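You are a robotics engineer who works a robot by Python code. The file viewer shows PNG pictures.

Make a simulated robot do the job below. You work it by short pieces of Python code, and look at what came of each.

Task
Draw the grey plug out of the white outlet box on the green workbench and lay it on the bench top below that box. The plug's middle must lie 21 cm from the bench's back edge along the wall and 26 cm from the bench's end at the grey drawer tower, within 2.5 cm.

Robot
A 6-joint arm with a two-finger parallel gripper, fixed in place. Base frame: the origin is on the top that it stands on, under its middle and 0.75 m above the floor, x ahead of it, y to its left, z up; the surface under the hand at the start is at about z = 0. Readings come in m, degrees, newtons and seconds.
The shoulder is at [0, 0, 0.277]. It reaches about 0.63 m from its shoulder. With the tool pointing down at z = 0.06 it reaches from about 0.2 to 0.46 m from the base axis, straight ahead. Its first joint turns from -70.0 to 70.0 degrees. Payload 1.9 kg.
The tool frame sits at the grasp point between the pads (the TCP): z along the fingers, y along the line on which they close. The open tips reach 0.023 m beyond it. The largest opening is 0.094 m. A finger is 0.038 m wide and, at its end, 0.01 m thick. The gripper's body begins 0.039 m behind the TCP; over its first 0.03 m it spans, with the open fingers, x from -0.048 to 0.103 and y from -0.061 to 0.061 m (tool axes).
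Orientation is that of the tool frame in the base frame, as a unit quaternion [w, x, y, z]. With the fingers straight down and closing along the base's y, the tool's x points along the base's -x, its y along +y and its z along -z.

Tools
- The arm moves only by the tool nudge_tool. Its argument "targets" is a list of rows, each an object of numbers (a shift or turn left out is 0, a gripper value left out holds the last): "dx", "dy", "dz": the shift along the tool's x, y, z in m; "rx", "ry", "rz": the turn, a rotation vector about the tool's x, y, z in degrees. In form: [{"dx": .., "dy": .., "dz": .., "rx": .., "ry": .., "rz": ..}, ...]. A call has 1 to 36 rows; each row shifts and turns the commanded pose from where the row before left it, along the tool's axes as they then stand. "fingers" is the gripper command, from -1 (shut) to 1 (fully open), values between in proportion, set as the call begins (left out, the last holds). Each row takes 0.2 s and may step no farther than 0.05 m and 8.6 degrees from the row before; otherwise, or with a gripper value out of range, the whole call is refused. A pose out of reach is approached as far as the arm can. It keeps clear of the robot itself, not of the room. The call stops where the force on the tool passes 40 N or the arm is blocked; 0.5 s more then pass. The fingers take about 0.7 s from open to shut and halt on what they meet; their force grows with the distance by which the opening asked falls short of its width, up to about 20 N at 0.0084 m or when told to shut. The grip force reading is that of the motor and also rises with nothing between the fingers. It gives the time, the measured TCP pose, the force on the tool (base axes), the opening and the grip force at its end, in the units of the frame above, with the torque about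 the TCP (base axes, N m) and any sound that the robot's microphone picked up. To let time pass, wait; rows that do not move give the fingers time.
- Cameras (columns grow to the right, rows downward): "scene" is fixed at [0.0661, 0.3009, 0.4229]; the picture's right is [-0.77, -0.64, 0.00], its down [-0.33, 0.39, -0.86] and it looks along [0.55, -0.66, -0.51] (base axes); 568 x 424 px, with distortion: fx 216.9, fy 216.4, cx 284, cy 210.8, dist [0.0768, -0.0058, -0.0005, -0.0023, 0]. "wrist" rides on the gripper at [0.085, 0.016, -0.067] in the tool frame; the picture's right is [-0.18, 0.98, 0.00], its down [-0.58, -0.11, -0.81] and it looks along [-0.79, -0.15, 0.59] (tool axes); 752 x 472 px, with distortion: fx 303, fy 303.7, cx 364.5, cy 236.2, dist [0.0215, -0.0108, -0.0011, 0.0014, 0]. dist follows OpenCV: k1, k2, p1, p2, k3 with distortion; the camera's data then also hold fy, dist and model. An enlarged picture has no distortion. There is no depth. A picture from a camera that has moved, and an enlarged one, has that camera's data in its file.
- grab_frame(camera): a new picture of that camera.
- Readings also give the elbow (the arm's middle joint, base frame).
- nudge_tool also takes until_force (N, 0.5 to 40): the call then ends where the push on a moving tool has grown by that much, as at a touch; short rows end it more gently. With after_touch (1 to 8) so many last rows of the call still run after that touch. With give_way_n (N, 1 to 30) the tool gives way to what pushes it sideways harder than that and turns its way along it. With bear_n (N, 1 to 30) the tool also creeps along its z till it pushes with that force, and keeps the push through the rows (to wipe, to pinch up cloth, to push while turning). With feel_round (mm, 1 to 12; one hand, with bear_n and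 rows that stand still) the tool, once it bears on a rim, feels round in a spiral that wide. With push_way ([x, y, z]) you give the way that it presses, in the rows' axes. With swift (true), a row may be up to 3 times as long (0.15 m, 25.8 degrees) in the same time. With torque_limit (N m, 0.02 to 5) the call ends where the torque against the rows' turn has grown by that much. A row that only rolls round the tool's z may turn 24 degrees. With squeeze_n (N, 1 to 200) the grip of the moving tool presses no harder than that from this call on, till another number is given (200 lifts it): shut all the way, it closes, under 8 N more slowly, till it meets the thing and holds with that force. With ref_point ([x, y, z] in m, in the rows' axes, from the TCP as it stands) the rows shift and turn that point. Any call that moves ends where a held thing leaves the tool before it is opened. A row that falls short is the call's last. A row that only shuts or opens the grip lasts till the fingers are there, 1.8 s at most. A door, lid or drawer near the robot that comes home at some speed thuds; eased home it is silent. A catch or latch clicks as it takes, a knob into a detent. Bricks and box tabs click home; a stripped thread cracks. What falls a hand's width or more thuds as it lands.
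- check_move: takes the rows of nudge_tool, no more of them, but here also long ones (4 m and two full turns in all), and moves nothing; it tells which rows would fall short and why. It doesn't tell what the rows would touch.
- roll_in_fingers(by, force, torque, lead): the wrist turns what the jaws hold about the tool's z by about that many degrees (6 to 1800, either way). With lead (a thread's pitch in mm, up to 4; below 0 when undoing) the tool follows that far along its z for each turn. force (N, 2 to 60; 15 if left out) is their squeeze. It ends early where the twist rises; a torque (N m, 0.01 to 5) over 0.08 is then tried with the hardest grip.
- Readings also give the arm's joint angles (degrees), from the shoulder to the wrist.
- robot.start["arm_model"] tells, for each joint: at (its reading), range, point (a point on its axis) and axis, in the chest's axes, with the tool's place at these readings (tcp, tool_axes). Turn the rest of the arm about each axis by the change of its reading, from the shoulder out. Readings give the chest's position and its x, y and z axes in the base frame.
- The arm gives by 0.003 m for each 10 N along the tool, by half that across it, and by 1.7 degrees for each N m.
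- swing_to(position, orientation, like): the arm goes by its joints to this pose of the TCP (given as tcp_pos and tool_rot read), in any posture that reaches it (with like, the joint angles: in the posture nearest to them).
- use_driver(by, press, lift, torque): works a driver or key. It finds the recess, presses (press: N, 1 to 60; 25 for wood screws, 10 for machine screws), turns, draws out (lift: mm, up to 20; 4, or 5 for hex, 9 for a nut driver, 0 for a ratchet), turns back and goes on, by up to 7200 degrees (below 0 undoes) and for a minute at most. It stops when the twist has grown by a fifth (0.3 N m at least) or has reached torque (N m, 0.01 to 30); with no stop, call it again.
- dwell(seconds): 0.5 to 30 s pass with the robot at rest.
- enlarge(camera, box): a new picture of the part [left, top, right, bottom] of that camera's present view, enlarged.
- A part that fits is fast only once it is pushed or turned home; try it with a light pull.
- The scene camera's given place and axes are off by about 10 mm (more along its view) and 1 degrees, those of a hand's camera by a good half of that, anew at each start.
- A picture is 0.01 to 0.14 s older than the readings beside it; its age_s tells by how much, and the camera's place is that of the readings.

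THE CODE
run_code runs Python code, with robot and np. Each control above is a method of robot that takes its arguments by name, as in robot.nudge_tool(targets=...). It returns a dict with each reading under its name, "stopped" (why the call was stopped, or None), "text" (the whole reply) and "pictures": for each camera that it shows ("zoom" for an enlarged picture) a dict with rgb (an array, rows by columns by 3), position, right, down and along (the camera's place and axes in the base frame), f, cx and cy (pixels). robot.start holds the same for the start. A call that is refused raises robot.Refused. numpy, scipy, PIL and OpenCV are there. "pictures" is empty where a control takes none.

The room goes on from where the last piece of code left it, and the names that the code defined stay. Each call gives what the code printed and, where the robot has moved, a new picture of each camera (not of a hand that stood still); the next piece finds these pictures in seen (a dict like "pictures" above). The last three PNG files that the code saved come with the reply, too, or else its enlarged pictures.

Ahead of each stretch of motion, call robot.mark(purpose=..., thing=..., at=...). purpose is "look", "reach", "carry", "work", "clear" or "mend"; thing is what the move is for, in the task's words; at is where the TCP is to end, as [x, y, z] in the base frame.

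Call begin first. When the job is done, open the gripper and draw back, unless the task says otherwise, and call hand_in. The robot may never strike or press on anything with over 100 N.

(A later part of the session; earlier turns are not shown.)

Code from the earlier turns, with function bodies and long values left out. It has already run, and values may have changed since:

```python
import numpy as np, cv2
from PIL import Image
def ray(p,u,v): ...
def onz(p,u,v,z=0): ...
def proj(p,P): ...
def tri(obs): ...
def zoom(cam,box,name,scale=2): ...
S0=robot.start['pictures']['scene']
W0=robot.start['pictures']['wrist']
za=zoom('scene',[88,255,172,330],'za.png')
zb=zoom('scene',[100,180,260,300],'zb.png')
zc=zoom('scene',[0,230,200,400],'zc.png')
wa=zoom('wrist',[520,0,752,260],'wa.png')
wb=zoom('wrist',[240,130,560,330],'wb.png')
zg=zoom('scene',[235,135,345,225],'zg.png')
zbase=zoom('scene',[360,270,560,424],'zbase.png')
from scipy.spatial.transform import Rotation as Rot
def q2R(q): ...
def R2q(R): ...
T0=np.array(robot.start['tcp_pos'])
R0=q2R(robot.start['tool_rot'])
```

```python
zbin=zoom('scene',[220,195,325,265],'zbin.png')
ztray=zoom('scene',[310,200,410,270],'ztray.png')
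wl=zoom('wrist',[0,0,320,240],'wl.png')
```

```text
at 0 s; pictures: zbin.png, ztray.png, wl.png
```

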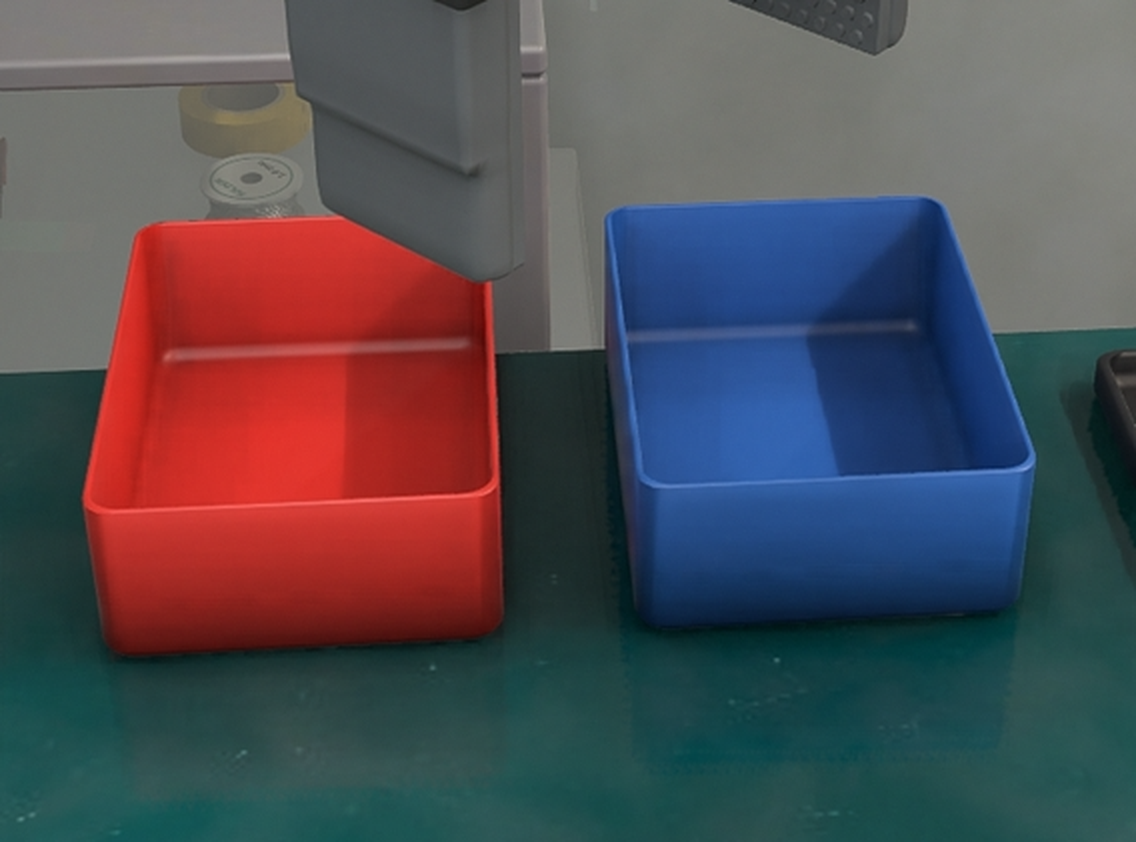

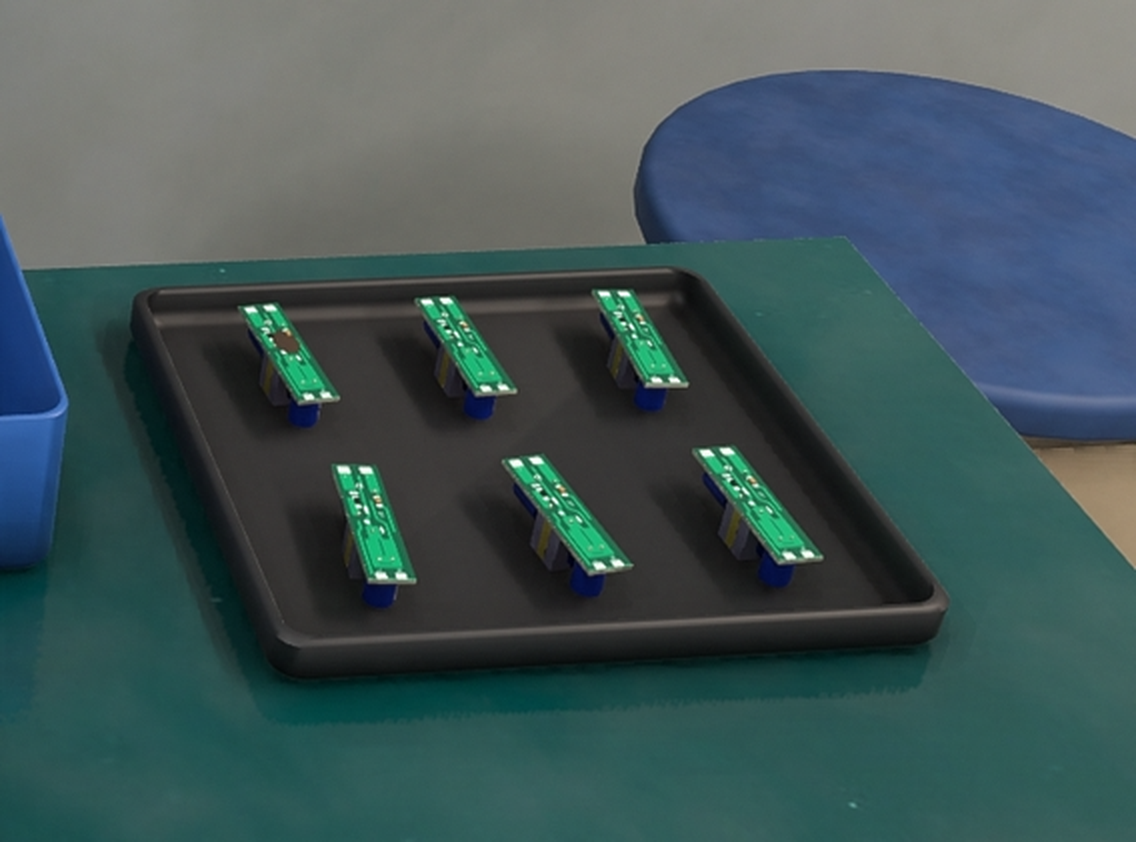

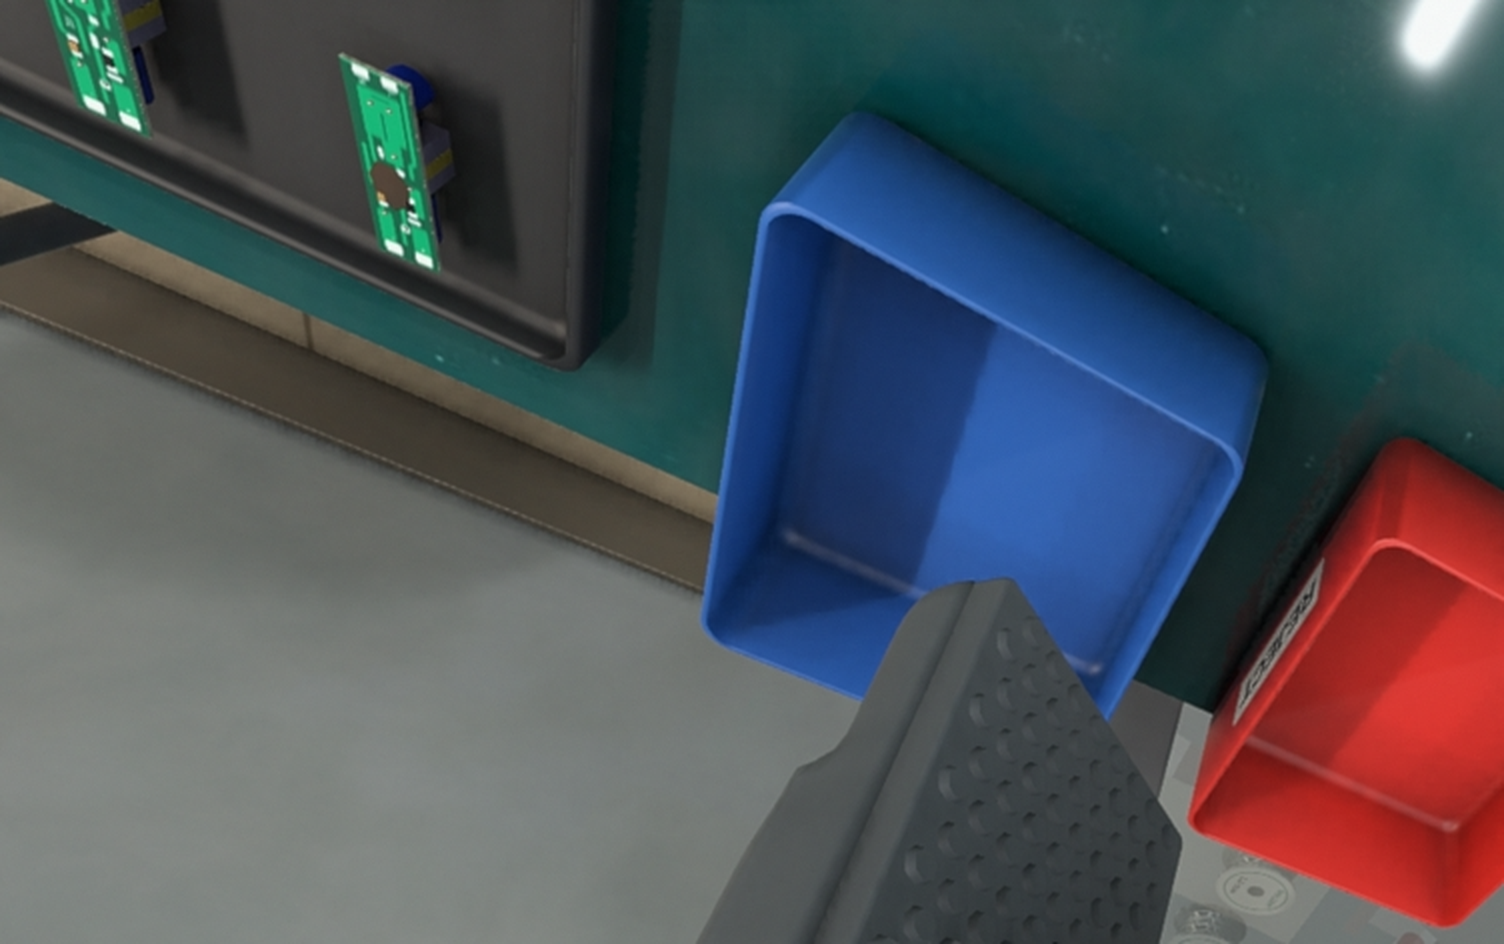

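```python
from scipy.optimize import least_squares
w0=dict(W0); w0['f']=W0['f']*2; w0['fy']=W0['fy']*2; w0['cx']=W0['cx']*2+.5; w0['cy']=W0['cy']*2+.5
for p in (za,zb,zc,zg,zbase,zbin,ztray,S0): p['cam']='s'
for p in (wa,wb,wl,w0,W0): p['cam']='w'
def corr(p,x):
    d=x[0:6] if p['cam']=='s' else x[6:12]
    Rm=np.stack([p['right'],p['down'],p['along']],1)
    U,_,Vt=np.linalg.svd(Rm);Rm=U@Vt
    Rn=Rm@Rot.from_rotvec(d[:3]).as_matrix()
    q={k:v for k,v in p.items() if k!='rgb'}
    q['position']=np.array(p['position'])+Rm@d[3:]
    q['right'],q['down'],q['along']=Rn[:,0],Rn[:,1],Rn[:,2]
    return q
# landmarks: name -> (zconstraint or None, obs list)
LM={
'A':(0,[(zbin,777,660),(wl,1165,229)]),
'B':(0,[(ztray,222,270),(wl,439,358)]),
'C':(0,[(zbin,432,667),(wl,1467,437)]),
'D':(0,[(zb,637,416),(wb,891,399)]),
'E':(0,[(zb,767,533),(wb,910,155)]),
'F':(0,[(zb,783,553),(wb,920,111)]),
'G':(0,[(zb,722,593),(wb,1023,99)]),
'H':(0,[(zb,639,650),(wb,1167,71)]),
'I':(0,[(zb,690,755),(wa,660,279)]),
'J':(0,[(zb,373,463),(wb,1144,468)]),
'p1':(None,[(ztray,238,306),(wl,438,271)]),
'p2':(None,[(ztray,277,303),(wl,381,251)]),
'p3':(None,[(ztray,340,400),(wl,340,54)]),
'p5':(None,[(ztray,416,298),(wl,149,136)]),
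'mk':(None,[(zb,806,270),(wb,432,523)]),
'sp':(None,[(zb,984,195),(wb,184,535)]),
't1':(0.0015,[(za,527,746),(wa,1040,408)]),
't2':(0.0015,[(za,385,756),(wa,1073,448)]),
'post':(0,[(zb,366,382),(wb,1066,567)]),
}
# hand features: function of hand params h -> tool point; obs (pic,T,R,u,v,sigma px)
def HF(h):
    sx,sz,a,b,rx,ry,rz1,rz2,fw,fz,fy=h
    return {'s1':[sx,-b,sz],'s2':[sx,-a,sz],'s3':[sx,a,sz],'s4':[sx,b,sz],
            'r1':[rx,ry,rz1],'r2':[rx,ry,rz2],'r3':[rx,-ry,rz2],'r4':[rx,-ry,rz1],
            'f++':[fw,fy,fz],'f-+':[-fw,fy,fz],'f+-':[fw,-fy,fz],'f--':[-fw,-fy,fz]}
h0=np.array([0.03,-0.048,0.025,0.045,0.028,0.055,-0.039,-0.056,0.0185,0.0225,0.0473])
hs=np.array([0.02,0.02,0.02,0.02,0.02,0.02,0.002,0.02,0.001,0.001,0.001])
HO=[(w0,T0,R0,'s1',298,683,2),(w0,T0,R0,'s2',469,673,2),(w0,T0,R0,'s3',958,644,2),(w0,T0,R0,'s4',1203,632,2),
    (zg,T0,R0,'s1',701,270,2),(zg,T0,R0,'s2',645,293,2),(zg,T0,R0,'s3',496,357,2),(zg,T0,R0,'s4',428,388,2),
    (w0,T0,R0,'r1',1255,528,5),(w0,T0,R0,'r2',1398,776,3),(w0,T0,R0,'r3',180,806,3),(w0,T0,R0,'r4',272,604,5),
    (zg,T0,R0,'r1',396,448,3),(zg,T0,R0,'r2',398,340,3),(zg,T0,R0,'r3',724,208,3),
    (w0,T0,R0,'f++',1033,199,4),(w0,T0,R0,'f-+',993,378,5),(w0,T0,R0,'f+-',460,294,4),(w0,T0,R0,'f--',546,428,4),
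    (zg,T0,R0,'f++',368,748,4),(zg,T0,R0,'f+-',673,572,3),(zg,T0,R0,'f--',538,521,3)]
def BA(LM,HO,verbose=True,zs=0.0015):
    names=list(LM)
    L0=[tri(LM[n][1])[0] if LM[n][0] is None else onz(*LM[n][1][0],LM[n][0]) for n in names]
    x0=np.r_[np.zeros(12),h0,0,np.ravel(L0)]
    pri=np.r_[[np.radians(.8)]*3,0.008,0.008,0.012,[np.radians(.5)]*3,0.005,0.005,0.007]
    def res(x,rep=False):
        r=list(x[:12]/pri)+list((x[12:23]-h0)/hs)+[x[23]/zs]
        cache={}
        def C(p):
            if id(p) not in cache: cache[id(p)]=corr(p,x)
            return cache[id(p)]
        for i,n in enumerate(names):
            P=x[24+3*i:27+3*i]
            if LM[n][0] is not None: r.append((P[2]-x[23]-LM[n][0])/0.0004)
            es=[]
            for p,u,v in LM[n][1]:
                e=proj(C(p),P)[0]-[u,v]; r+=list(e/(p['f']*0.0012+.5)); es.append(np.round(e,1))
            if rep: print(n,P,*es)
        H=HF(x[12:23])
        for p,T,R,k,u,v,s in HO:
            e=proj(C(p),T+R@np.array(H[k]))[0]-[u,v]; r+=list(e/s)
            if rep: print(k,p['cam'],np.round(e,1),end='; ')
        return np.array(r)
    s=least_squares(res,x0,loss='soft_l1',f_scale=1.5,x_scale=0.01)
    if verbose:
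        res(s.x,True);print()
    print('scene',np.degrees(s.x[:3]),s.x[3:6],'wrist',np.degrees(s.x[6:9]),s.x[9:12],'hand',s.x[12:23],'zb',s.x[23],'cost',s.cost)
    return s.x,{n:s.x[24+3*i:27+3*i] for i,n in enumerate(names)}
X,LP=BA(LM,HO)
```

```text
A [ 0.3542 -0.0746 -0.0001] [-0.5 -0.2] [-0.1 -0.1]
B [ 0.3499 -0.2798 -0.    ] [0.9 0.6] [0.1 0.2]
C [ 0.4211 -0.0145 -0.0001] [ 0.7 -1.7] [ 0.5 -0.2]
D [ 0.616   0.0727 -0.    ] [0.1 0.3] [-0.   0.2]
E [ 0.512   0.0793 -0.0001] [ 0.3 -0. ] [0.2 0.1]
F [ 0.4974  0.082  -0.0001] [0.8 0.6] [0.3 0.6]
G [ 0.498   0.1087 -0.0001] [ 0.4 -1.7] [ 0.7 -0.4]
H [ 0.4955  0.1446 -0.0001] [ 0.  -0.4] [ 0.1 -0.1]
I [ 0.418   0.1706 -0.    ] [ 7.9 60.5] [0.7 3.4]
J [ 0.6698  0.16   -0.    ] [0.  0.5] [-0.1  0.2]
p1 [ 0.3249 -0.24    0.0197] [ 1.7 -0.5] [0.3 0. ]
p2 [ 0.3195 -0.2523  0.0165] [-0.3  0.1] [-0.1 -0. ]
p3 [ 0.2851 -0.2238  0.0157] [-0.  0.] [-0.  0.]
p5 [ 0.2898 -0.2774  0.0185] [-0.7  0.4] [-0.1  0. ]
mk [ 0.8461 -0.1587 -0.1376] [0.3 0.6] [0.1 0.5]
sp [ 0.8099 -0.2824 -0.1202] [-0.1 -0.2] [-0.  -0.1]
t1 [0.4771 0.2912 0.0014] [-1.  -1.8] [-0.1 -0.8]
t2 [0.4938 0.3079 0.0015] [-1.5 -1.3] [-0.5 -1.1]
post [0.7287 0.1376 0.    ] [-1.9 -0.4] [-1.4 -1.7]
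s1 w [-0.   0.1]; s2 w [ 0.3 -0.2]; s3 w [0.4 0.7]; s4 w [ 0.2 -0.6]; s1 s [-0.9  0.1]; s2 s [0.2 0.7]; s3 s [0.5 0.5]; s4 s [-0.1 -1. ]; r1 w [-1.6 -0.5]; r2 w [-0.5  0.5]; r3 w [-1.8 -0.6]; r4 w [1.5 1.6]; r1 s [ 1.  -0.3]; r2 s [-2.3  0.4]; r3 s [0.4 0.9]; f++ w [-0.7  0.9]; f-+ w [-1.  -3.8]; f+- w [-1.3 -1.1]; f-- w [1.4 0.3]; f++ s [0.2 1.8]; f+- s [-0.9 -1.5]; f-- s [-0.5 -1.1]; 
scene [-0.5204  0.7943 -0.6243] [-0.0122  0.0002  0.0039] wrist [-0.1678 -0.1235 -0.4152] [-0.002   0.0043  0.0082] hand [ 0.0261 -0.0479  0.0215  0.0393  0.0257  0.0466 -0.0393 -0.0581  0.0185
  0.0226  0.0476] zb -5.124174068103627e-05 cost 49.47664524328394
at 0 s; pictures: none, as the robot has not moved
```

```python
LM.pop('I')
X,LP=BA(LM,HO,False)
def C(p): return corr(p,X)
bk=np.array([onz(C(p),u,v) for p,u,v in [(zb,288,370),(zb,150,550),(zb,5,745),(zc,700,22),(zc,490,305),(zc,440,372),(zc,95,838),(za,472,5),(za,162,422),(za,3,636),(wa,1500,388),(wa,1300,490),(wa,1105,590),(wa,615,866),(wa,490,930),(wb,1122,597),(wb,1283,512)]])
en=np.array([onz(C(p),u,v) for p,u,v in [(zb,395,339),(zb,600,331),(zb,885,320),(zbin,550,351),(ztray,30,270),(ztray,845,237),(wb,100,202),(wb,192,243),(wb,585,417),(wb,810,518),(wb,1008,602),(wl,0,179),(wl,716,494)]])
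d=np.linalg.svd(en-en.mean(0))[2][0]; d=d*np.sign(d[0]); print('yaw end',np.degrees(np.arctan2(d[1],d[0])))
d2=np.linalg.svd(bk-bk.mean(0))[2][0]; d2=d2*np.sign(d2[0]); print('yaw back',np.degrees(np.arctan2(d2[1],d2[0]))+90)
N=d.copy();N[2]=0;N/=np.linalg.norm(N);E=np.array([N[1],-N[0],0]);Z=np.array([0,0,1.])
def ne(P): P=np.array(P); return np.stack([P@N,P@E,P@Z],-1)
def xyz(n,e,z): return n*N+e*E+z*Z
print('back',bk@N);print('end',en@E)
print('front',ne([onz(C(ztray),847,237),onz(C(ztray),1135,545),onz(C(zbase),435,2),onz(C(zbase),1135,790)]))
print('box foot',ne([onz(C(za),u,v) for u,v in [(243,692),(755,656),(925,280)]]))
print('post',ne([onz(C(zb),u,v) for u,v in [(366,382),(391,343),(297,385)]]))
for ob in ([(wa,980,470),(za,690,520)],[(wa,1100,602),(za,190,545)],[(wa,1245,72),(zc,858,483)]):
    P,r=tri([(C(p),u,v) for p,u,v in ob]);print(ne(P),r)
for z in (0.03,0.033,0.036):
    print(z,ne([onz(C(za),u,v,z) for u,v in [(190,545),(695,520),(860,172),(435,192),(542,340)]]))
```

```text
scene [-0.553   0.8631 -0.6309] [-0.0127 -0.0001  0.004 ] wrist [-0.1036 -0.1441 -0.4334] [-0.0019  0.0044  0.0081] hand [ 0.0259 -0.0479  0.0215  0.0393  0.0256  0.0467 -0.0393 -0.0581  0.0185
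  0.0226  0.0476] zb -4.2897864109179426e-05 cost 7.882203816901395
yaw end 45.02293090681425
yaw back 45.27511852398672
back [0.6485 0.65   0.6497 0.6494 0.6488 0.6488 0.6481 0.6489 0.6487 0.6486
 0.649  0.6464 0.6436 0.651  0.6487 0.6482 0.6491]
end [0.4502 0.45   0.4496 0.4498 0.4494 0.4494 0.4496 0.4497 0.4497 0.4504
 0.4486 0.4503 0.4497]
front [[-0.1485  0.4494  0.    ]
 [-0.153   0.3042  0.    ]
 [-0.1484  0.2221  0.    ]
 [-0.1506 -0.0676  0.    ]]
box foot [[0.5989 0.1475 0.    ]
 [0.511  0.1473 0.    ]
 [0.5114 0.236  0.    ]]
post [[0.6108 0.4176 0.    ]
 [0.6112 0.4471 0.    ]
 [0.6398 0.4176 0.    ]]
[0.5134 0.1502 0.0349] [2.060082471420438e-05, 2.06008247140786e-05]
[0.5951 0.1502 0.0369] [0.00021596513888816652, 0.00021596513888825459]
[0.4335 0.0799 0.0559] [0.0005595393453653402, 0.0005595393453652427]
0.03 [[0.6012 0.156  0.03  ]
 [0.5155 0.154  0.03  ]
 [0.5178 0.2385 0.03  ]
 [0.6015 0.2396 0.03  ]
 [0.5618 0.1983 0.03  ]]
0.033 [[0.5986 0.1536 0.033 ]
 [0.5137 0.1516 0.033 ]
 [0.5159 0.2354 0.033 ]
 [0.599  0.2365 0.033 ]
 [0.5595 0.1955 0.033 ]]
0.036 [[0.5961 0.1512 0.036 ]
 [0.5118 0.1492 0.036 ]
 [0.514  0.2323 0.036 ]
 [0.5964 0.2334 0.036 ]
 [0.5573 0.1927 0.036 ]]
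at 0 s; pictures: none, as the robot has not moved
```

```python
AM=robot.start['arm_model']
J=[0,1,3,4,5,6]
pts=np.array(AM['point'])[J]+[0,0,0.277];axs=np.array(AM['axis'])[J];axs/=np.linalg.norm(axs,axis=1)[:,None]
qa=np.array(AM['at'])[J];rng=np.array(AM['range'])[J]
Tm=np.array(AM['tcp'])+[0,0,0.277];Rm0=np.array(AM['tool_axes']).T
U,_,Vt=np.linalg.svd(Rm0);Rm0=U@Vt
def FK(q,allp=False):
    R=np.eye(3);t=np.zeros(3);ps=[]
    for i in range(6):
        ps.append(R@pts[i]+t)
        Ri=Rot.from_rotvec(axs[i]*np.radians(q[i]-qa[i])).as_matrix()
        t=R@(pts[i]-Ri@pts[i])+t;R=R@Ri
    return (R@Tm+t,R@Rm0,ps) if allp else (R@Tm+t,R@Rm0)
def IK(T,R,q0):
    def r(q):
        t,Rr=FK(q);return np.r_[(t-T)*1000,np.degrees(Rot.from_matrix(Rr@R.T).as_rotvec())*3]
    s=least_squares(r,np.clip(q0,rng[:,0]+.01,rng[:,1]-.01),bounds=(rng[:,0],rng[:,1]))
    return s.x,np.linalg.norm(s.fun)
print('links',np.linalg.norm(pts[2]-pts[1]),np.linalg.norm(pts[4]-pts[2]),np.linalg.norm(Tm-pts[4]))
def toolR(th,yaw=0,flip=True):
    a=np.radians(yaw);h=N*np.cos(a)+E*np.sin(a);t=np.radians(th)
    z=h*np.sin(t)-Z*np.cos(t);x=h*np.cos(t)+Z*np.sin(t)
    if not flip:x=-x
    return np.stack([x,np.cross(z,x),z],1)
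for th in (55,60,65,70,75,80):
  for yaw in (0,4,8):
    R=toolR(th,yaw)
    corner=xyz(0.560,0.192,0.0385)
    T=corner-R@np.array([-0.019,0,0.023])
    w=T-R[:,2]*np.linalg.norm(Tm-pts[4])
    print(th,yaw,ne(T),round(np.linalg.norm(w-pts[1]),4))
# plug fit: rounded box silhouette
sil=np.array([(435,315),(450,288),(475,250),(497,216),(515,206),(545,203),(577,204),(590,220),(602,245),(600,297),(575,345),(550,378),(525,387),(490,388),(466,383),(448,352)],float)
from scipy.spatial import ConvexHull
sph=np.array([[np.cos(a)*np.cos(b),np.sin(a)*np.cos(b),np.sin(b)] for a in np.linspace(0,2*np.pi,24,endpoint=False) for b in np.linspace(-np.pi/2,np.pi/2,9)])
def plugpts(v,zb_=0.0358):
    n,e,hn,he,h,r=v
    c=np.array([[n+sn*(hn-r),e+se*(he-r),zz] for sn in(1,-1) for se in (1,-1) for zz in (zb_+r*0.5,zb_+h-r)])
    P=(c[:,None]+sph[None]*r).reshape(-1,3);P[:,2]=np.maximum(P[:,2],zb_)
    return P[:,:1]*N+P[:,1:2]*E+P[:,2:]*Z
def silres(v,p,sil):
    uv=proj(p,plugpts(v));eq=ConvexHull(uv).equations
    return (sil@eq[:,:2].T+eq[:,2]).max(1)
s=least_squares(lambda v:silres(v,C(za),sil),[0.555,0.192,0.008,0.018,0.018,0.004],x_scale=0.001,diff_step=1e-3)
print(s.x,s.fun)
print('cord', [ne(onz(C(za),u,v,z)) for u,v in [(558,274),(678,268)] for z in (0.046,0.05)])
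print('cord on bench',ne([onz(C(wa),u,v,0.003) for u,v in [(722,350),(760,235),(900,152),(1000,200),(1110,250),(1170,315),(1300,270),(1400,150),(1350,20)]]))
for z in (0.12,0.16,0.2): print('lever',z,ne([onz(C(zc),u,v,z) for u,v in [(410,600),(540,497),(685,508)]]))
```

```text
links 0.25875289370362603 0.20392621214547188 0.16700011976043605
55 0 [0.5521 0.192  0.0673] 0.4715
55 4 [0.5521 0.1914 0.0673] 0.4678
55 8 [0.5521 0.1909 0.0673] 0.4649
60 0 [0.5496 0.192  0.0665] 0.4658
60 4 [0.5496 0.1913 0.0665] 0.4618
60 8 [0.5497 0.1906 0.0665] 0.4587
65 0 [0.5472 0.192  0.0654] 0.462
65 4 [0.5472 0.1911 0.0654] 0.4577
65 8 [0.5473 0.1902 0.0654] 0.4544
70 0 [0.5449 0.192  0.0642] 0.46
70 4 [0.5449 0.1909 0.0642] 0.4555
70 8 [0.545  0.1899 0.0642] 0.452
75 0 [0.5427 0.192  0.0628] 0.46
75 4 [0.5427 0.1908 0.0628] 0.4553
75 8 [0.5429 0.1896 0.0628] 0.4516
80 0 [0.5406 0.192  0.0612] 0.4618
80 4 [0.5407 0.1907 0.0612] 0.457
80 8 [0.5408 0.1893 0.0612] 0.4533
[0.5587 0.1958 0.0082 0.0147 0.0204 0.0042] [-0.8294 -0.222  -0.0439  0.5672 -0.3076  0.2648  0.3345 -0.4567 -0.0231
 -1.4117  1.6479  0.2397  0.347  -0.8562  0.1173  0.6642]
cord [array([0.5544, 0.1996, 0.046 ]), array([0.5514, 0.1958, 0.05  ]), array([0.5327, 0.1994, 0.046 ]), array([0.5299, 0.1955, 0.05  ])]
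cord on bench [[0.4458 0.1758 0.003 ]
 [0.4238 0.1525 0.003 ]
 [0.4331 0.1219 0.003 ]
 [0.4661 0.1127 0.003 ]
 [0.504  0.1016 0.003 ]
 [0.5386 0.0991 0.003 ]
 [0.5522 0.0746 0.003 ]
 [0.5345 0.0512 0.003 ]
 [0.4886 0.0502 0.003 ]]
lever 0.12 [[0.5069 0.0155 0.12  ]
 [0.4898 0.0411 0.12  ]
 [0.4495 0.0345 0.12  ]]
lever 0.16 [[ 0.4756 -0.008   0.16  ]
 [ 0.4609  0.0142  0.16  ]
 [ 0.4259  0.0085  0.16  ]]
lever 0.2 [[ 0.4444 -0.0315  0.2   ]
 [ 0.4319 -0.0127  0.2   ]
 [ 0.4023 -0.0175  0.2   ]]
at 0 s; pictures: none, as the robot has not moved
```

```python
def rows_from(T,R,poses):
    rows=[]
    for t,r in poses:
        d=R.T@(t-T);w=np.degrees(Rot.from_matrix(R.T@r).as_rotvec())
        rows.append(dict(dx=float(d[0]),dy=float(d[1]),dz=float(d[2]),rx=float(w[0]),ry=float(w[1]),rz=float(w[2])))
        T,R=t,r
    return rows
def ease(k,a=0.2):
    t=(np.arange(k)+.5)/k;v=np.minimum(1,np.minimum(t,1-t)/a);v=np.sin(v*np.pi/2);return np.cumsum(v)/v.sum()
TH,YAW=68,2
Rg=toolR(TH,YAW)
Tg=xyz(0.560,0.192,0.0395)-Rg@np.array([-0.019,0,0.023])
Tp=Tg-0.055*Rg[:,2]+0.012*Z
print(ne(Tg),ne(Tp))
# approach: roll about own axis while tilting outward
Rv=toolR(0,YAW);roll=Rot.from_matrix(R0.T@Rv).as_rotvec();print(np.degrees(roll))
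tilt=Rot.from_matrix(Rg@Rv.T).as_rotvec()
poses=[]
for s in ease(24):
    R=Rot.from_rotvec(tilt*s).as_matrix()@R0@Rot.from_rotvec(roll*s).as_matrix()
    Pm=xyz(0.40,0.195,0.19)
    T=(1-s)**2*T0+2*s*(1-s)*Pm+s*s*Tp
    poses.append((T,R))
q=qa.copy()
for T,R in poses+[(Tp+(Tg-Tp)*s,Rg) for s in (.25,.5,.75,1)]+[(Tg+Z*h,Rg) for h in (0.015,0.03)]:
    q,e=IK(T,R,q);print(ne(T),np.round(q,1),round(e,2))
rows=rows_from(T0,R0,poses)
print(max(np.linalg.norm([r['rx'],r['ry'],r['rz']]) for r in rows))
print(robot.check_move(targets=rows+rows_from(Tp,Rg,[(Tp+(Tg-Tp)*s,Rg) for s in (.25,.5,.75,1)]+[(Tg+Z*h,Rg) for h in (0.015,0.03)]))['text'])
```

```text
[0.5458 0.1915 0.0657] [0.4948 0.1897 0.0983]
[  0.137   0.054 136.977]
[0.2462 0.2021 0.2421] [ -5.5  25.7  97.2 -17.7  66.4 -11.8] 0.0
[0.2533 0.2017 0.2396] [ -5.8  26.3  96.9 -16.   64.4  -8.3] 0.0
[0.2642 0.2012 0.2357] [ -6.4  27.3  96.6 -13.1  61.3  -3. ] 0.0
[0.2776 0.2006 0.2307] [-7.  28.5 96.3 -9.5 57.4  3.3] 0.0
[0.2919 0.1999 0.2251] [-7.7 29.9 96.1 -5.3 52.9  9.9] 0.0
[0.306  0.1993 0.2192] [-8.3 31.4 95.9 -0.6 48.4 15.9] 0.0
[0.3199 0.1986 0.2132] [-8.9 33.  95.7  4.5 43.9 21.3] 0.0
[0.3334 0.198  0.207 ] [-9.5 34.7 95.5 10.3 39.4 25.8] 0.0
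[0.3467 0.1973 0.2006] [-10.1  36.5  95.3  17.1  35.   29. ] 0.0
[0.3596 0.1967 0.194 ] [-10.6  38.4  95.   25.2  31.   30.7] 0.0
[0.3723 0.1961 0.1873] [-11.1  40.5  94.6  35.   27.4  30.3] 0.0
[0.3846 0.1955 0.1803] [-11.6  42.7  94.1  46.8  24.6  27.4] 0.0
[0.3967 0.1949 0.1732] [-12.1  45.1  93.4  60.5  22.9  22. ] 0.0
[0.4085 0.1943 0.1659] [-12.6  47.7  92.5  74.9  22.5  15.1] 0.0
[0.42   0.1937 0.1584] [-13.1  50.4  91.3  88.5  23.4   8.4] 0.0
[0.4312 0.1931 0.1507] [-13.6  53.3  89.9  99.8  25.5   3.3] 0.0
[0.4421 0.1926 0.1428] [-14.1  56.3  88.1 108.6  28.4   0.2] 0.0
[0.4527 0.192  0.1348] [-14.5  59.6  86.  115.1  31.7  -0.7] 0.0
[0.4631 0.1915 0.1265] [-15.   63.   83.4 119.9  35.3  -0. ] 0.0
[0.4731 0.1909 0.1182] [-15.5  66.6  80.3 123.2  38.9   2. ] 0.0
[0.482  0.1904 0.1103] [-15.9  70.1  77.  125.5  42.    4.7] 0.0
[0.4889 0.1901 0.104 ] [-16.3  73.1  74.  126.8  44.4   7.5] 0.0
[0.4933 0.1898 0.0998] [-16.5  75.   71.9 127.5  45.9   9.6] 0.0
[0.4948 0.1897 0.0983] [-16.6  75.7  71.1 127.8  46.3  10.3] 0.0
[0.5076 0.1902 0.0902] [-17.4  79.4  63.8 126.9  42.8  14.5] 0.0
[0.5203 0.1906 0.082 ] [-18.2  83.6  55.4 125.   38.8  20. ] 0.0
[0.5331 0.1911 0.0739] [-18.9  88.7  44.9 120.8  34.1  28.3] 0.0
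[0.5458 0.1915 0.0657] [-19.6  96.3  28.8 109.1  28.1  45.2] 0.0
[0.5458 0.1915 0.0807] [-19.6  91.5  35.5 112.6  29.2  40.7] 0.0
[0.5458 0.1915 0.0957] [-19.6  87.6  40.3 114.   29.7  38.9] 0.0
7.445524260981574
every row is in reach
at 0 s; pictures: scene, wrist
```

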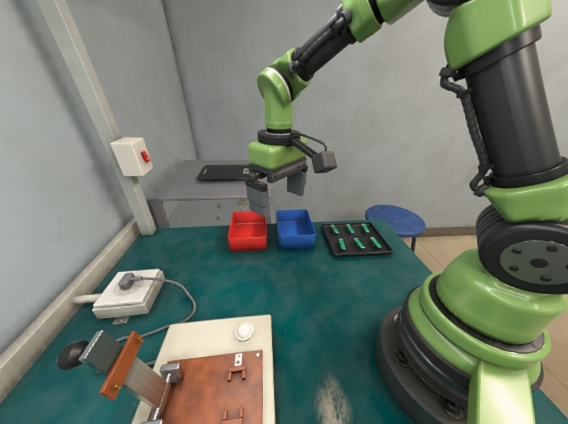

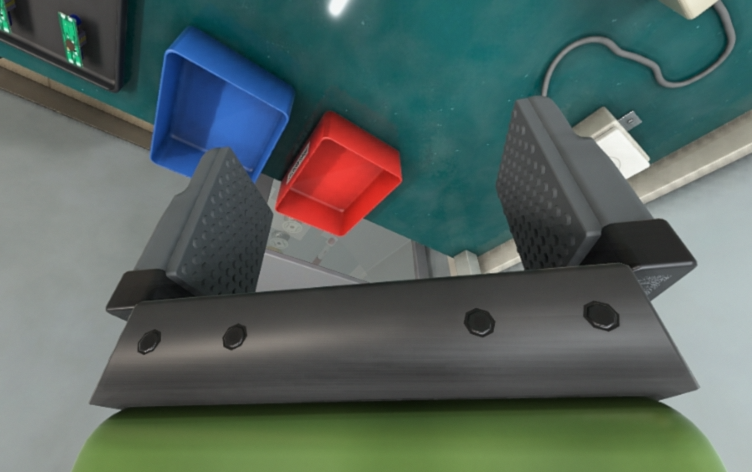

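```python
# placing posture check (no motion)
qq=q.copy()
for s in np.linspace(0,1,7):
    R=toolR(TH+(15-TH)*s,YAW);T=(Tg+0.03*Z)*(1-s)+xyz(0.452,0.19,0.03)*s
    qq,e=IK(T,R,qq);print(np.round(qq,1),round(e,2))
robot.mark(purpose='reach',thing='grey plug',at=[float(v) for v in Tp])
r=robot.nudge_tool(targets=rows,fingers=0.25)
print(r['text'])
Tc,Rc=Tp.copy(),Rg.copy()
def st(r): return np.array(r['tcp_pos']),q2R(r['tool_rot'])
T1,R1=st(r);print(ne(T1),ne(Tp),np.degrees(Rot.from_matrix(Rg.T@R1).as_rotvec()))
```

```text
[-19.6  87.6  40.3 114.   29.7  38.9] 0.0
[-19.3  83.5  46.5 101.9  24.7  51.7] 0.0
[-19.2  81.2  48.9  78.4  21.1  75.6] 0.0
[-19.3  80.4  48.4  47.   22.6 105. ] 0.0
[-19.5  81.   45.4  21.6  30.2 125.5] 0.0
[-19.9  83.4  39.3   4.7  42.1 135. ] 0.0
[-20.3  88.4  28.   -8.1  58.3 137.5] 0.0
time: 5.5
tcp_pos: [0.4822, 0.2155, 0.0986]
tool_rot: [-0.205, 0.772, 0.304, 0.52]
wrist_force: [-0.1, -0.5, -0.2]
ft_torque: [0.02, 0.02, 0.0]
opening: 0.0592
gripper_force: 0.1
joint angles: [-16.6, 75.5, 0.0, 71.5, 128.0, 46.4, 10.0]
elbow: [0.2451, 0.0722, 0.3164]
joints allow a turn about the tool's z of: [160.0, -180.0]
chest position: [-0.0002, -0.0012, 0.2775]
chest axes: [[1.0, 0.0, 0.0], [0.0, 1.0, 0.0], [0.0, 0.0, 1.0]]
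[0.4933 0.1888 0.0986] [0.4948 0.1897 0.0983] [-0.0124 -0.0654  0.0273]
at 5 s; pictures: scene, wrist
```

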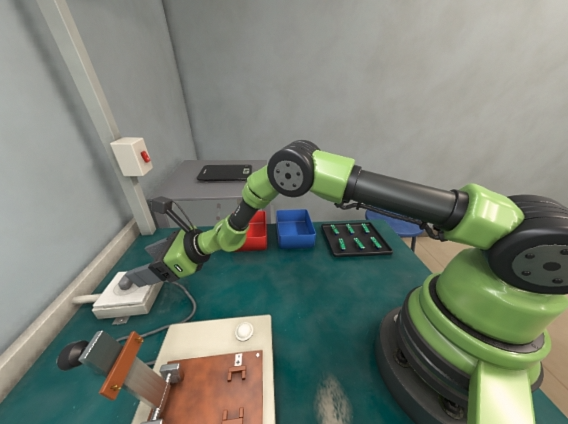

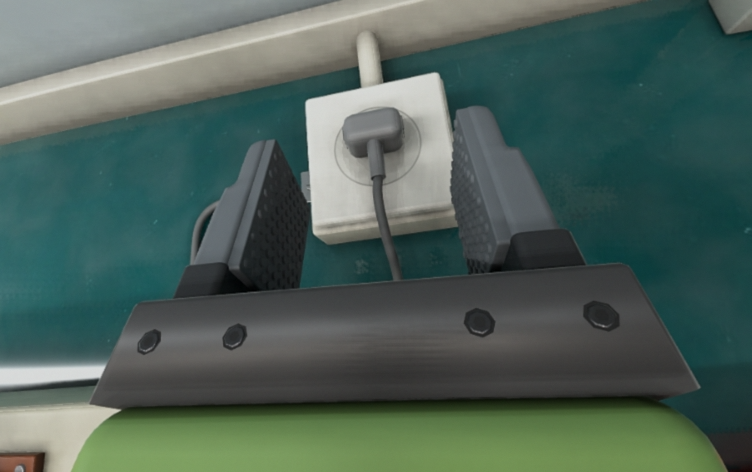

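```python
W1=seen['wrist'];W1['cam']='w'
w1a=zoom('wrist',[270,50,490,260],'w1a.png');w1a['cam']='w'
w1b=zoom('wrist',[320,90,430,200],'w1b.png');w1b['cam']='w'
s1a=zoom('scene',[100,225,220,315],'s1a.png');s1a['cam']='s'
```

```text
at 5 s; pictures: w1a.png, w1b.png, s1a.png
```

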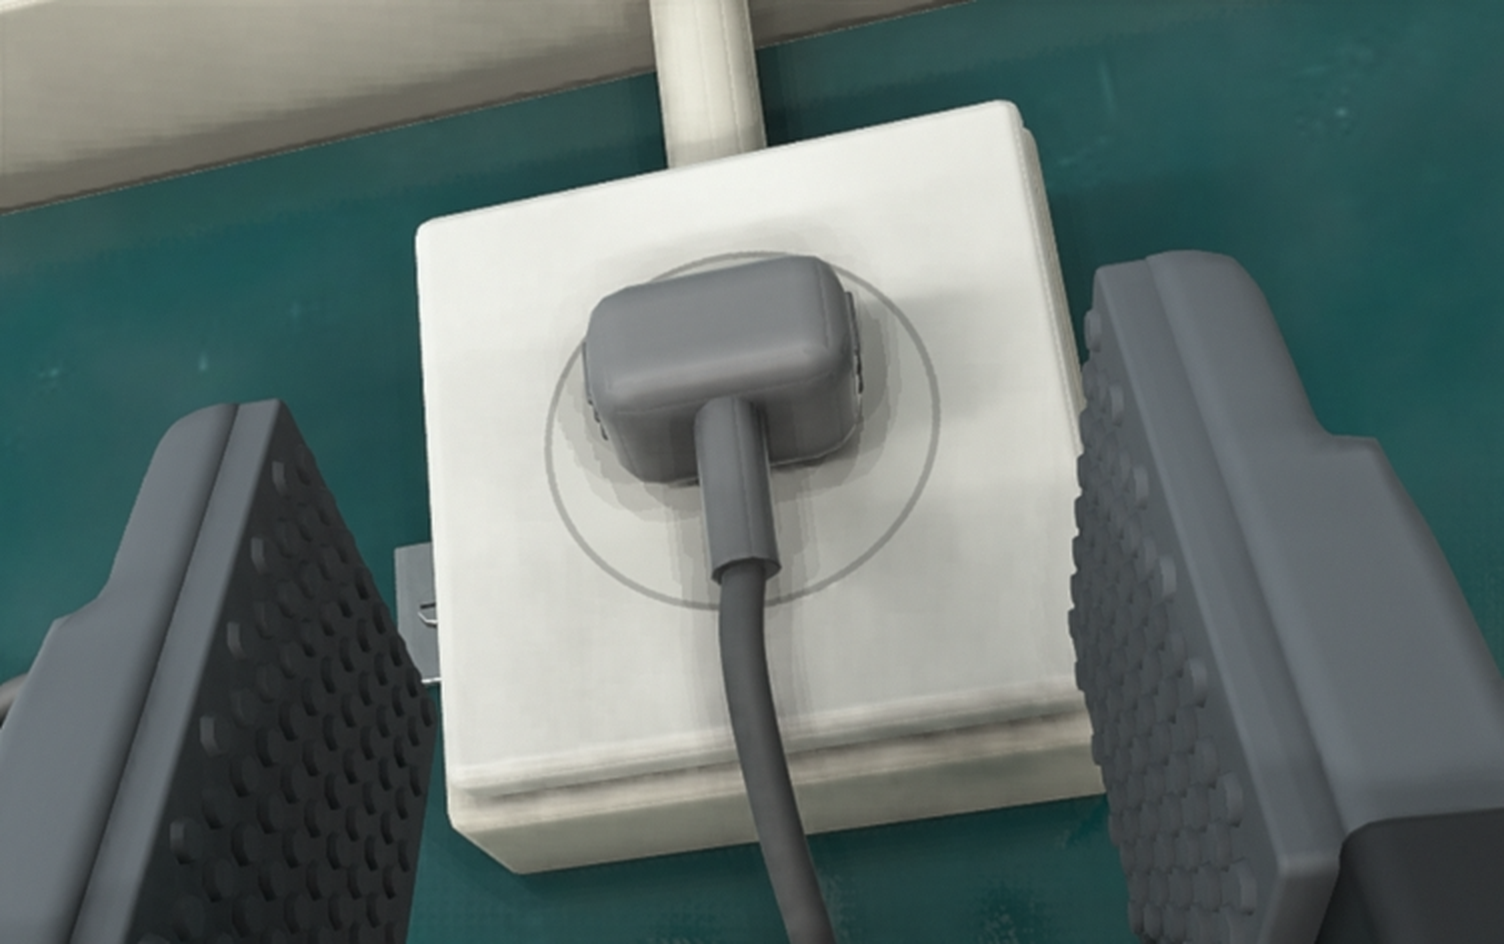

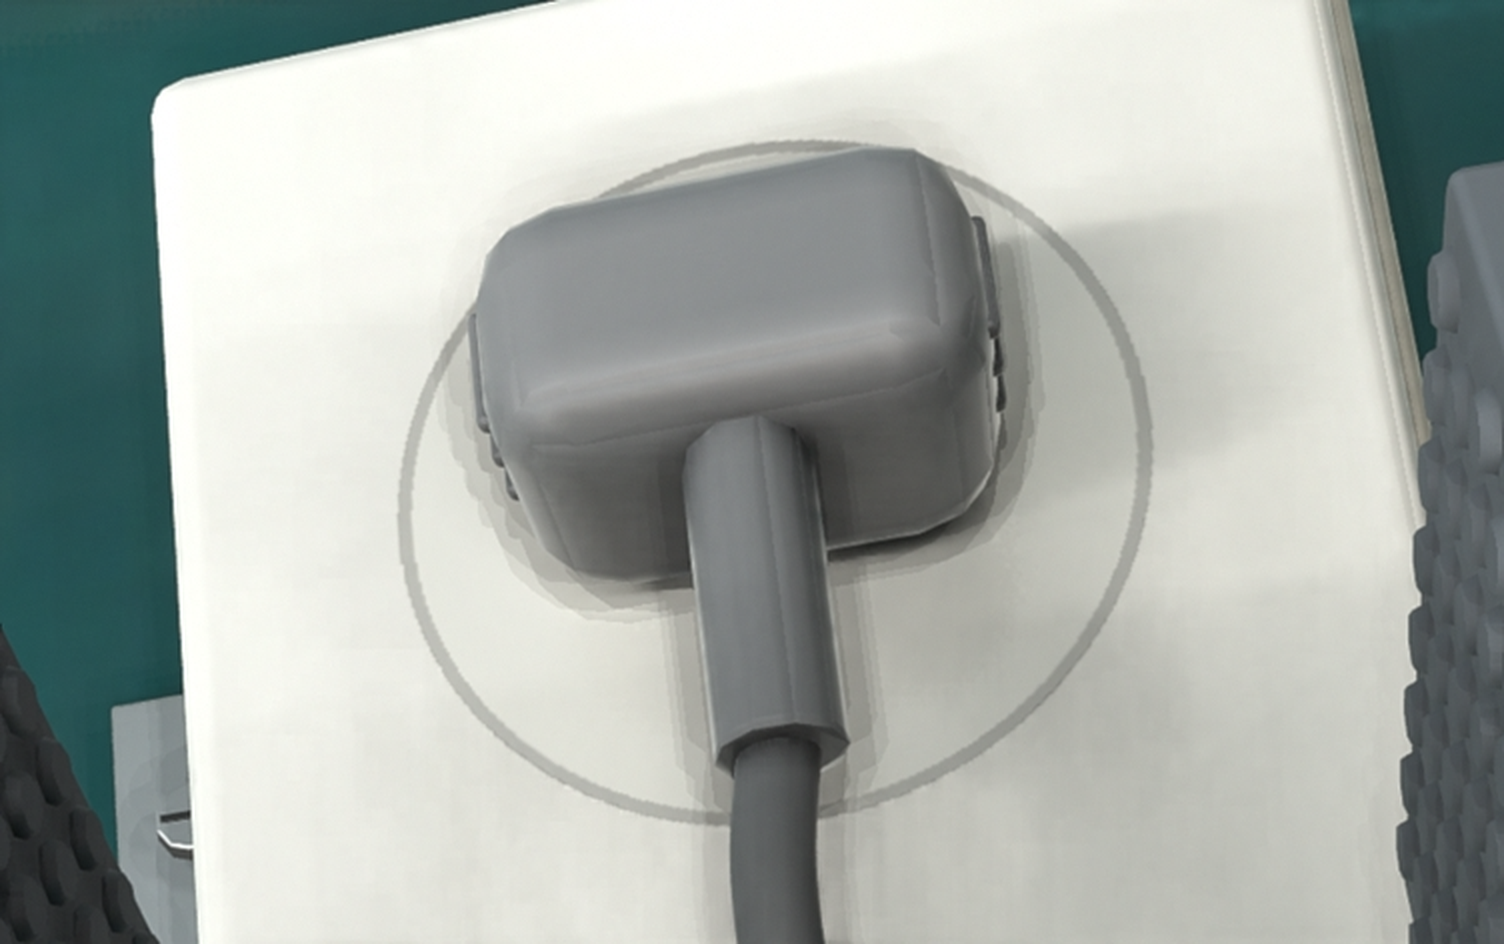

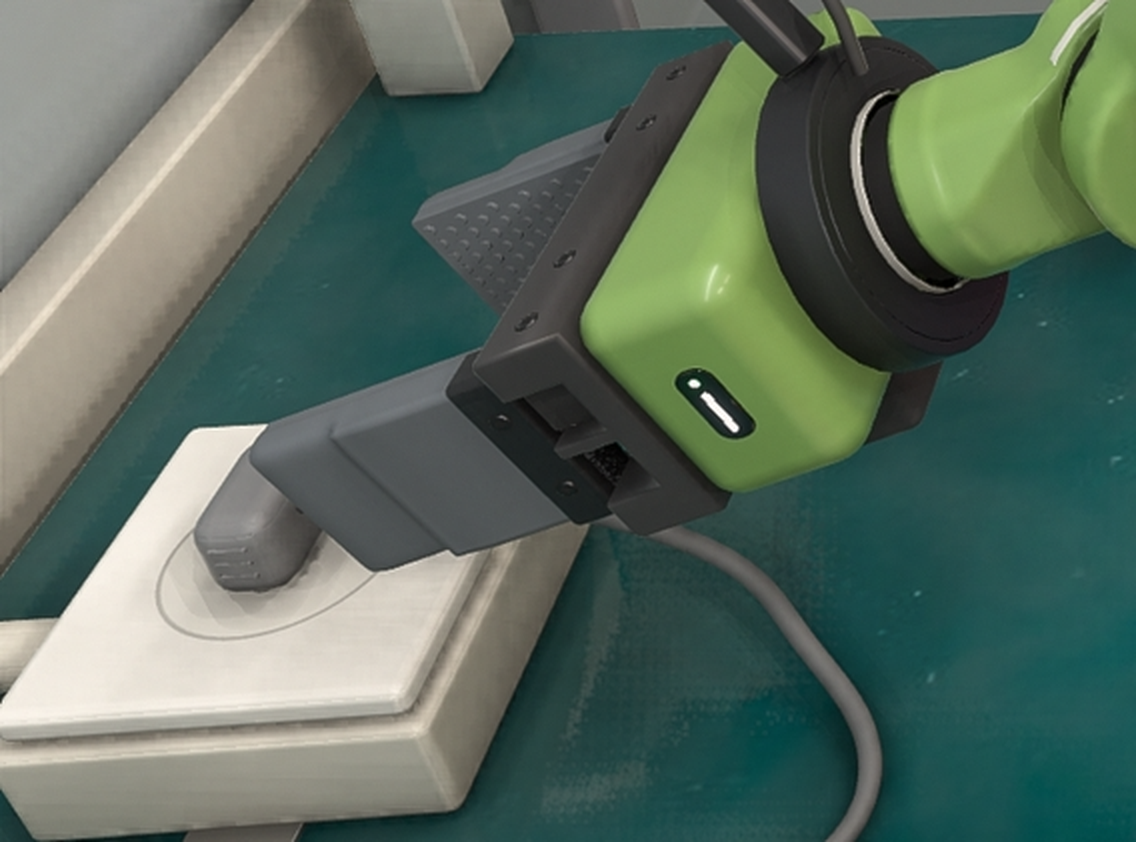

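```python
LM['t2'][1].append((w1a,395,547))
LM['sr']=(None,[(w1b,781,757),(za,679,268)])
LM['rib1a']=(None,[(w1b,474,316),(za,451,341)])
LM['rib1b']=(None,[(w1b,484,428),(za,496,339)])
LM['rib3b']=(None,[(w1b,512,497),(za,512,370)])
HO+= [(s1a,T1,R1,'s1',526,322,4),(s1a,T1,R1,'s2',564,259,4),(s1a,T1,R1,'s3',646,122,4),(s1a,T1,R1,'s4',676,73,4)]
X,LP=BA(LM,HO,True)
for k in ('sr','rib1a','rib1b','rib3b','t2'): print(k,ne(LP[k]))
circ_w=[(405,520),(440,345),(640,178),(810,145),(1000,198),(1146,440),(1040,712),(900,793),(690,820),(500,725)]
circ_s=[(389,395),(420,330),(440,444),(520,442),(620,400),(693,310),(640,237)]
def cres(v):
    r=[]
    for p,cs in ((w1b,circ_w),(za,circ_s)):
        for u,vv in cs:
            P=ne(onz(C(p),u,vv,v[2]));r.append(np.hypot(P[0]-v[0],P[1]-v[1])-v[3])
    return np.array(r)*1000
s=least_squares(cres,[.555,.192,.036,.025]);print('ring',s.x,np.round(s.fun,2));ring=s.x
silw=np.array([(480,300),(487,255),(510,226),(550,209),(700,179),(865,148),(915,151),(945,180),(970,222),(998,440),(975,505),(930,532),(840,548),(640,581),(590,576),(545,550),(520,500)],float)
def plugpts(v):
    n,e,hn,he,h,r,zb_=v
    c=np.array([[n+sn*(hn-r),e+se*(he-r),zz] for sn in(1,-1) for se in (1,-1) for zz in (zb_+r,h-r)])
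    P=(c[:,None]+sph[None]*r).reshape(-1,3)
    return P[:,:1]*N+P[:,1:2]*E+P[:,2:]*Z
s=least_squares(lambda v:np.r_[silres(v,C(za),sil),silres(v,C(w1b),silw)/3],[0.555,0.192,0.008,0.016,0.056,0.004,0.036],x_scale=0.001,diff_step=1e-3)
print('plug',s.x,np.round(s.fun,1));PL=s.x
print('back',ne([onz(C(w1a),u,v) for u,v in [(3,214),(650,71),(760,48),(970,2)]]))
print('plate',ne([onz(C(w1a),u,v,ring[2]) for u,v in [(420,226),(1012,102),(452,775)]]))
```

```text
A [ 0.3535 -0.0743 -0.0002] [-0.5 -0.1] [-0.1 -0.1]
B [ 0.3496 -0.2794 -0.0002] [0.4 0.4] [0.  0.1]
C [ 0.4201 -0.0141 -0.0002] [ 0.8 -1.5] [ 0.5 -0.1]
D [ 0.614   0.0735 -0.0002] [0.4 0.4] [0.2 0.4]
E [ 0.5105  0.0798 -0.0002] [0.5 0.2] [0.3 0.3]
F [ 0.496   0.0825 -0.0002] [1.  0.8] [0.3 0.7]
G [ 0.4966  0.1092 -0.0002] [ 0.6 -1.5] [ 0.8 -0.2]
H [ 0.494   0.145  -0.0002] [ 0.3 -0.1] [0.2 0.1]
J [ 0.6674  0.1606 -0.0002] [0.4 0.6] [0.2 0.6]
p1 [ 0.3247 -0.24    0.0193] [ 1.5 -0.4] [0.3 0. ]
p2 [ 0.3194 -0.2525  0.016 ] [-0.6  0.2] [-0.1 -0. ]
p3 [ 0.2848 -0.2239  0.0155] [-0.2  0.1] [-0.  0.]
p5 [ 0.2897 -0.2777  0.018 ] [-0.9  0.5] [-0.2  0. ]
mk [ 0.8427 -0.1565 -0.1375] [0.4 0.7] [0.1 0.6]
sp [ 0.8062 -0.2794 -0.1197] [-0.1 -0.2] [-0.  -0.1]
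t1 [0.4755 0.2914 0.0013] [-0.6 -0.7] [-0.1 -0.4]
t2 [0.4921 0.3082 0.0014] [-1.3 -0. ] [-0.4 -0.6] [0.3 0.1]
post [ 0.726   0.1384 -0.0001] [-1.4 -0.4] [-1.1 -1.3]
sr [0.5059 0.2381 0.0549] [0.2 0.4] [-1.3 -0.3]
rib1a [0.5175 0.2715 0.0558] [-0.1 -0.3] [0.7 0.4]
rib1b [0.5121 0.2661 0.0556] [-0.1 -0.4] [1.  0.5]
rib3b [0.512  0.2661 0.0476] [-0.  -0.1] [0.3 0.1]
s1 w [-0.1 -0.1]; s2 w [ 0.7 -0.3]; s3 w [0.8 0.8]; s4 w [ 0.1 -0.4]; s1 s [-0.5 -0. ]; s2 s [0.4 0.6]; s3 s [0.6 0.5]; s4 s [-0.1 -1. ]; r1 w [-2.1  0. ]; r2 w [-0.8  0.4]; r3 w [-2.4 -0.5]; r4 w [1.6 1.4]; r1 s [ 0.6 -0.3]; r2 s [-2.5  0.4]; r3 s [0.9 0.7]; f++ w [-1.   1.8]; f-+ w [-1.5 -2.6]; f+- w [-1.2 -1.3]; f-- w [1.2 0.8]; f++ s [-0.5  2.4]; f+- s [-0.8 -1.1]; f-- s [-0.6 -1.4]; s1 s [-0.1  0.3]; s2 s [ 0.1 -0.3]; s3 s [-0.1  0.7]; s4 s [-0.1 -0.1]; 
scene [-0.6412  0.7962 -0.7499] [-0.0121 -0.0006  0.004 ] wrist [ 0.0135 -0.0265 -0.4971] [-0.0021  0.0045  0.0081] hand [ 0.026  -0.0479  0.0215  0.0392  0.0257  0.0466 -0.0393 -0.0581  0.0186
  0.0228  0.0476] zb -0.00017321358771574683 cost 8.46378637676601
sr [0.526  0.1896 0.0549]
rib1a [0.5578 0.1742 0.0558]
rib1b [0.5502 0.1742 0.0556]
rib3b [0.5501 0.1741 0.0476]
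t2 [0.5658 0.1303 0.0014]
ring [0.5542 0.1896 0.0384 0.0249] [-0.21  0.62  0.08 -0.11 -0.2  -0.21  0.46 -0.05 -0.06 -0.49  0.15 -0.11
 -0.32 -0.01  0.56 -0.35  0.24]
plug [0.554  0.1895 0.0085 0.0149 0.0615 0.0052 0.039 ] [-0.4 -0.5 -0.2  0.8  0.1 -0.1  0.7 -1.8 -1.3 -1.8  1.3 -0.5 -0.3 -1.5
  0.9  0.1 -0.4  0.2  0.5 -0.1  0.1 -0.3  0.2 -1.7  0.5  1.7  1.4  1.3
  1.2  0.5 -1.4  0.7  0.9]
back [[ 0.647   0.0577  0.    ]
 [ 0.6475  0.1792  0.    ]
 [ 0.6473  0.1982 -0.    ]
 [ 0.6474  0.2335  0.    ]]
plate [[0.5932 0.1494 0.0384]
 [0.5935 0.2297 0.0384]
 [0.5137 0.1496 0.0384]]
at 5 s; pictures: none, as the robot has not moved
```

```python
TH,YAW=70,1.5
Rg=toolR(TH,YAW)
Tg=xyz(0.5595,0.1895,0.0417)-Rg@np.array([-0.019,0,0.023])
print(ne(Tg),np.linalg.norm(Tg-Rg[:,2]*0.167-pts[1]))
def interp(Ta,Ra,Tb,Rb,ss):
    w=Rot.from_matrix(Rb@Ra.T).as_rotvec()
    return [(Ta+(Tb-Ta)*s,Rot.from_rotvec(w*s).as_matrix()@Ra) for s in ss]
rows=rows_from(T1,R1,interp(T1,R1,Tg,Rg,ease(9,0.35)))
ck=robot.check_move(targets=rows)['text'];print(ck)
if 'every row is in reach' in ck:
    robot.mark(purpose='reach',thing='grey plug',at=[float(v) for v in Tg])
    r=robot.nudge_tool(targets=rows,until_force=8)
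    print(r['text'])
    T2,R2=st(r);print(ne(T2),ne(Tg),np.degrees(Rot.from_matrix(Rg.T@R2).as_rotvec()))
    s2a=zoom('scene',[88,235,198,325],'s2a.png');s2a['cam']='s'
    w2a=zoom('wrist',[230,90,530,300],'w2a.png');w2a['cam']='w'
```

```text
[0.5444 0.1891 0.0674] 0.4556718055437203
every row is in reach
time: 8.8
tcp_pos: [0.5209, 0.2523, 0.0681]
tool_rot: [-0.211, 0.761, 0.304, 0.533]
wrist_force: [0.3, 0.3, 0.4]
ft_torque: [0.0, 0.02, -0.01]
opening: 0.0592
gripper_force: 0.1
joint angles: [-19.5, 96.0, 0.0, 30.5, 113.5, 30.8, 39.0]
elbow: [0.2372, 0.0834, 0.2245]
joints allow a turn about the tool's z of: [130.0, -210.0]
chest position: [-0.0002, -0.0012, 0.2775]
chest axes: [[1.0, 0.0, 0.0], [0.0, 1.0, 0.0], [0.0, 0.0, 1.0]]
[0.5467 0.1901 0.0681] [0.5444 0.1891 0.0674] [-0.1411 -0.0524 -0.1267]
at 9 s; pictures: scene, wrist, s2a.png, w2a.png
```

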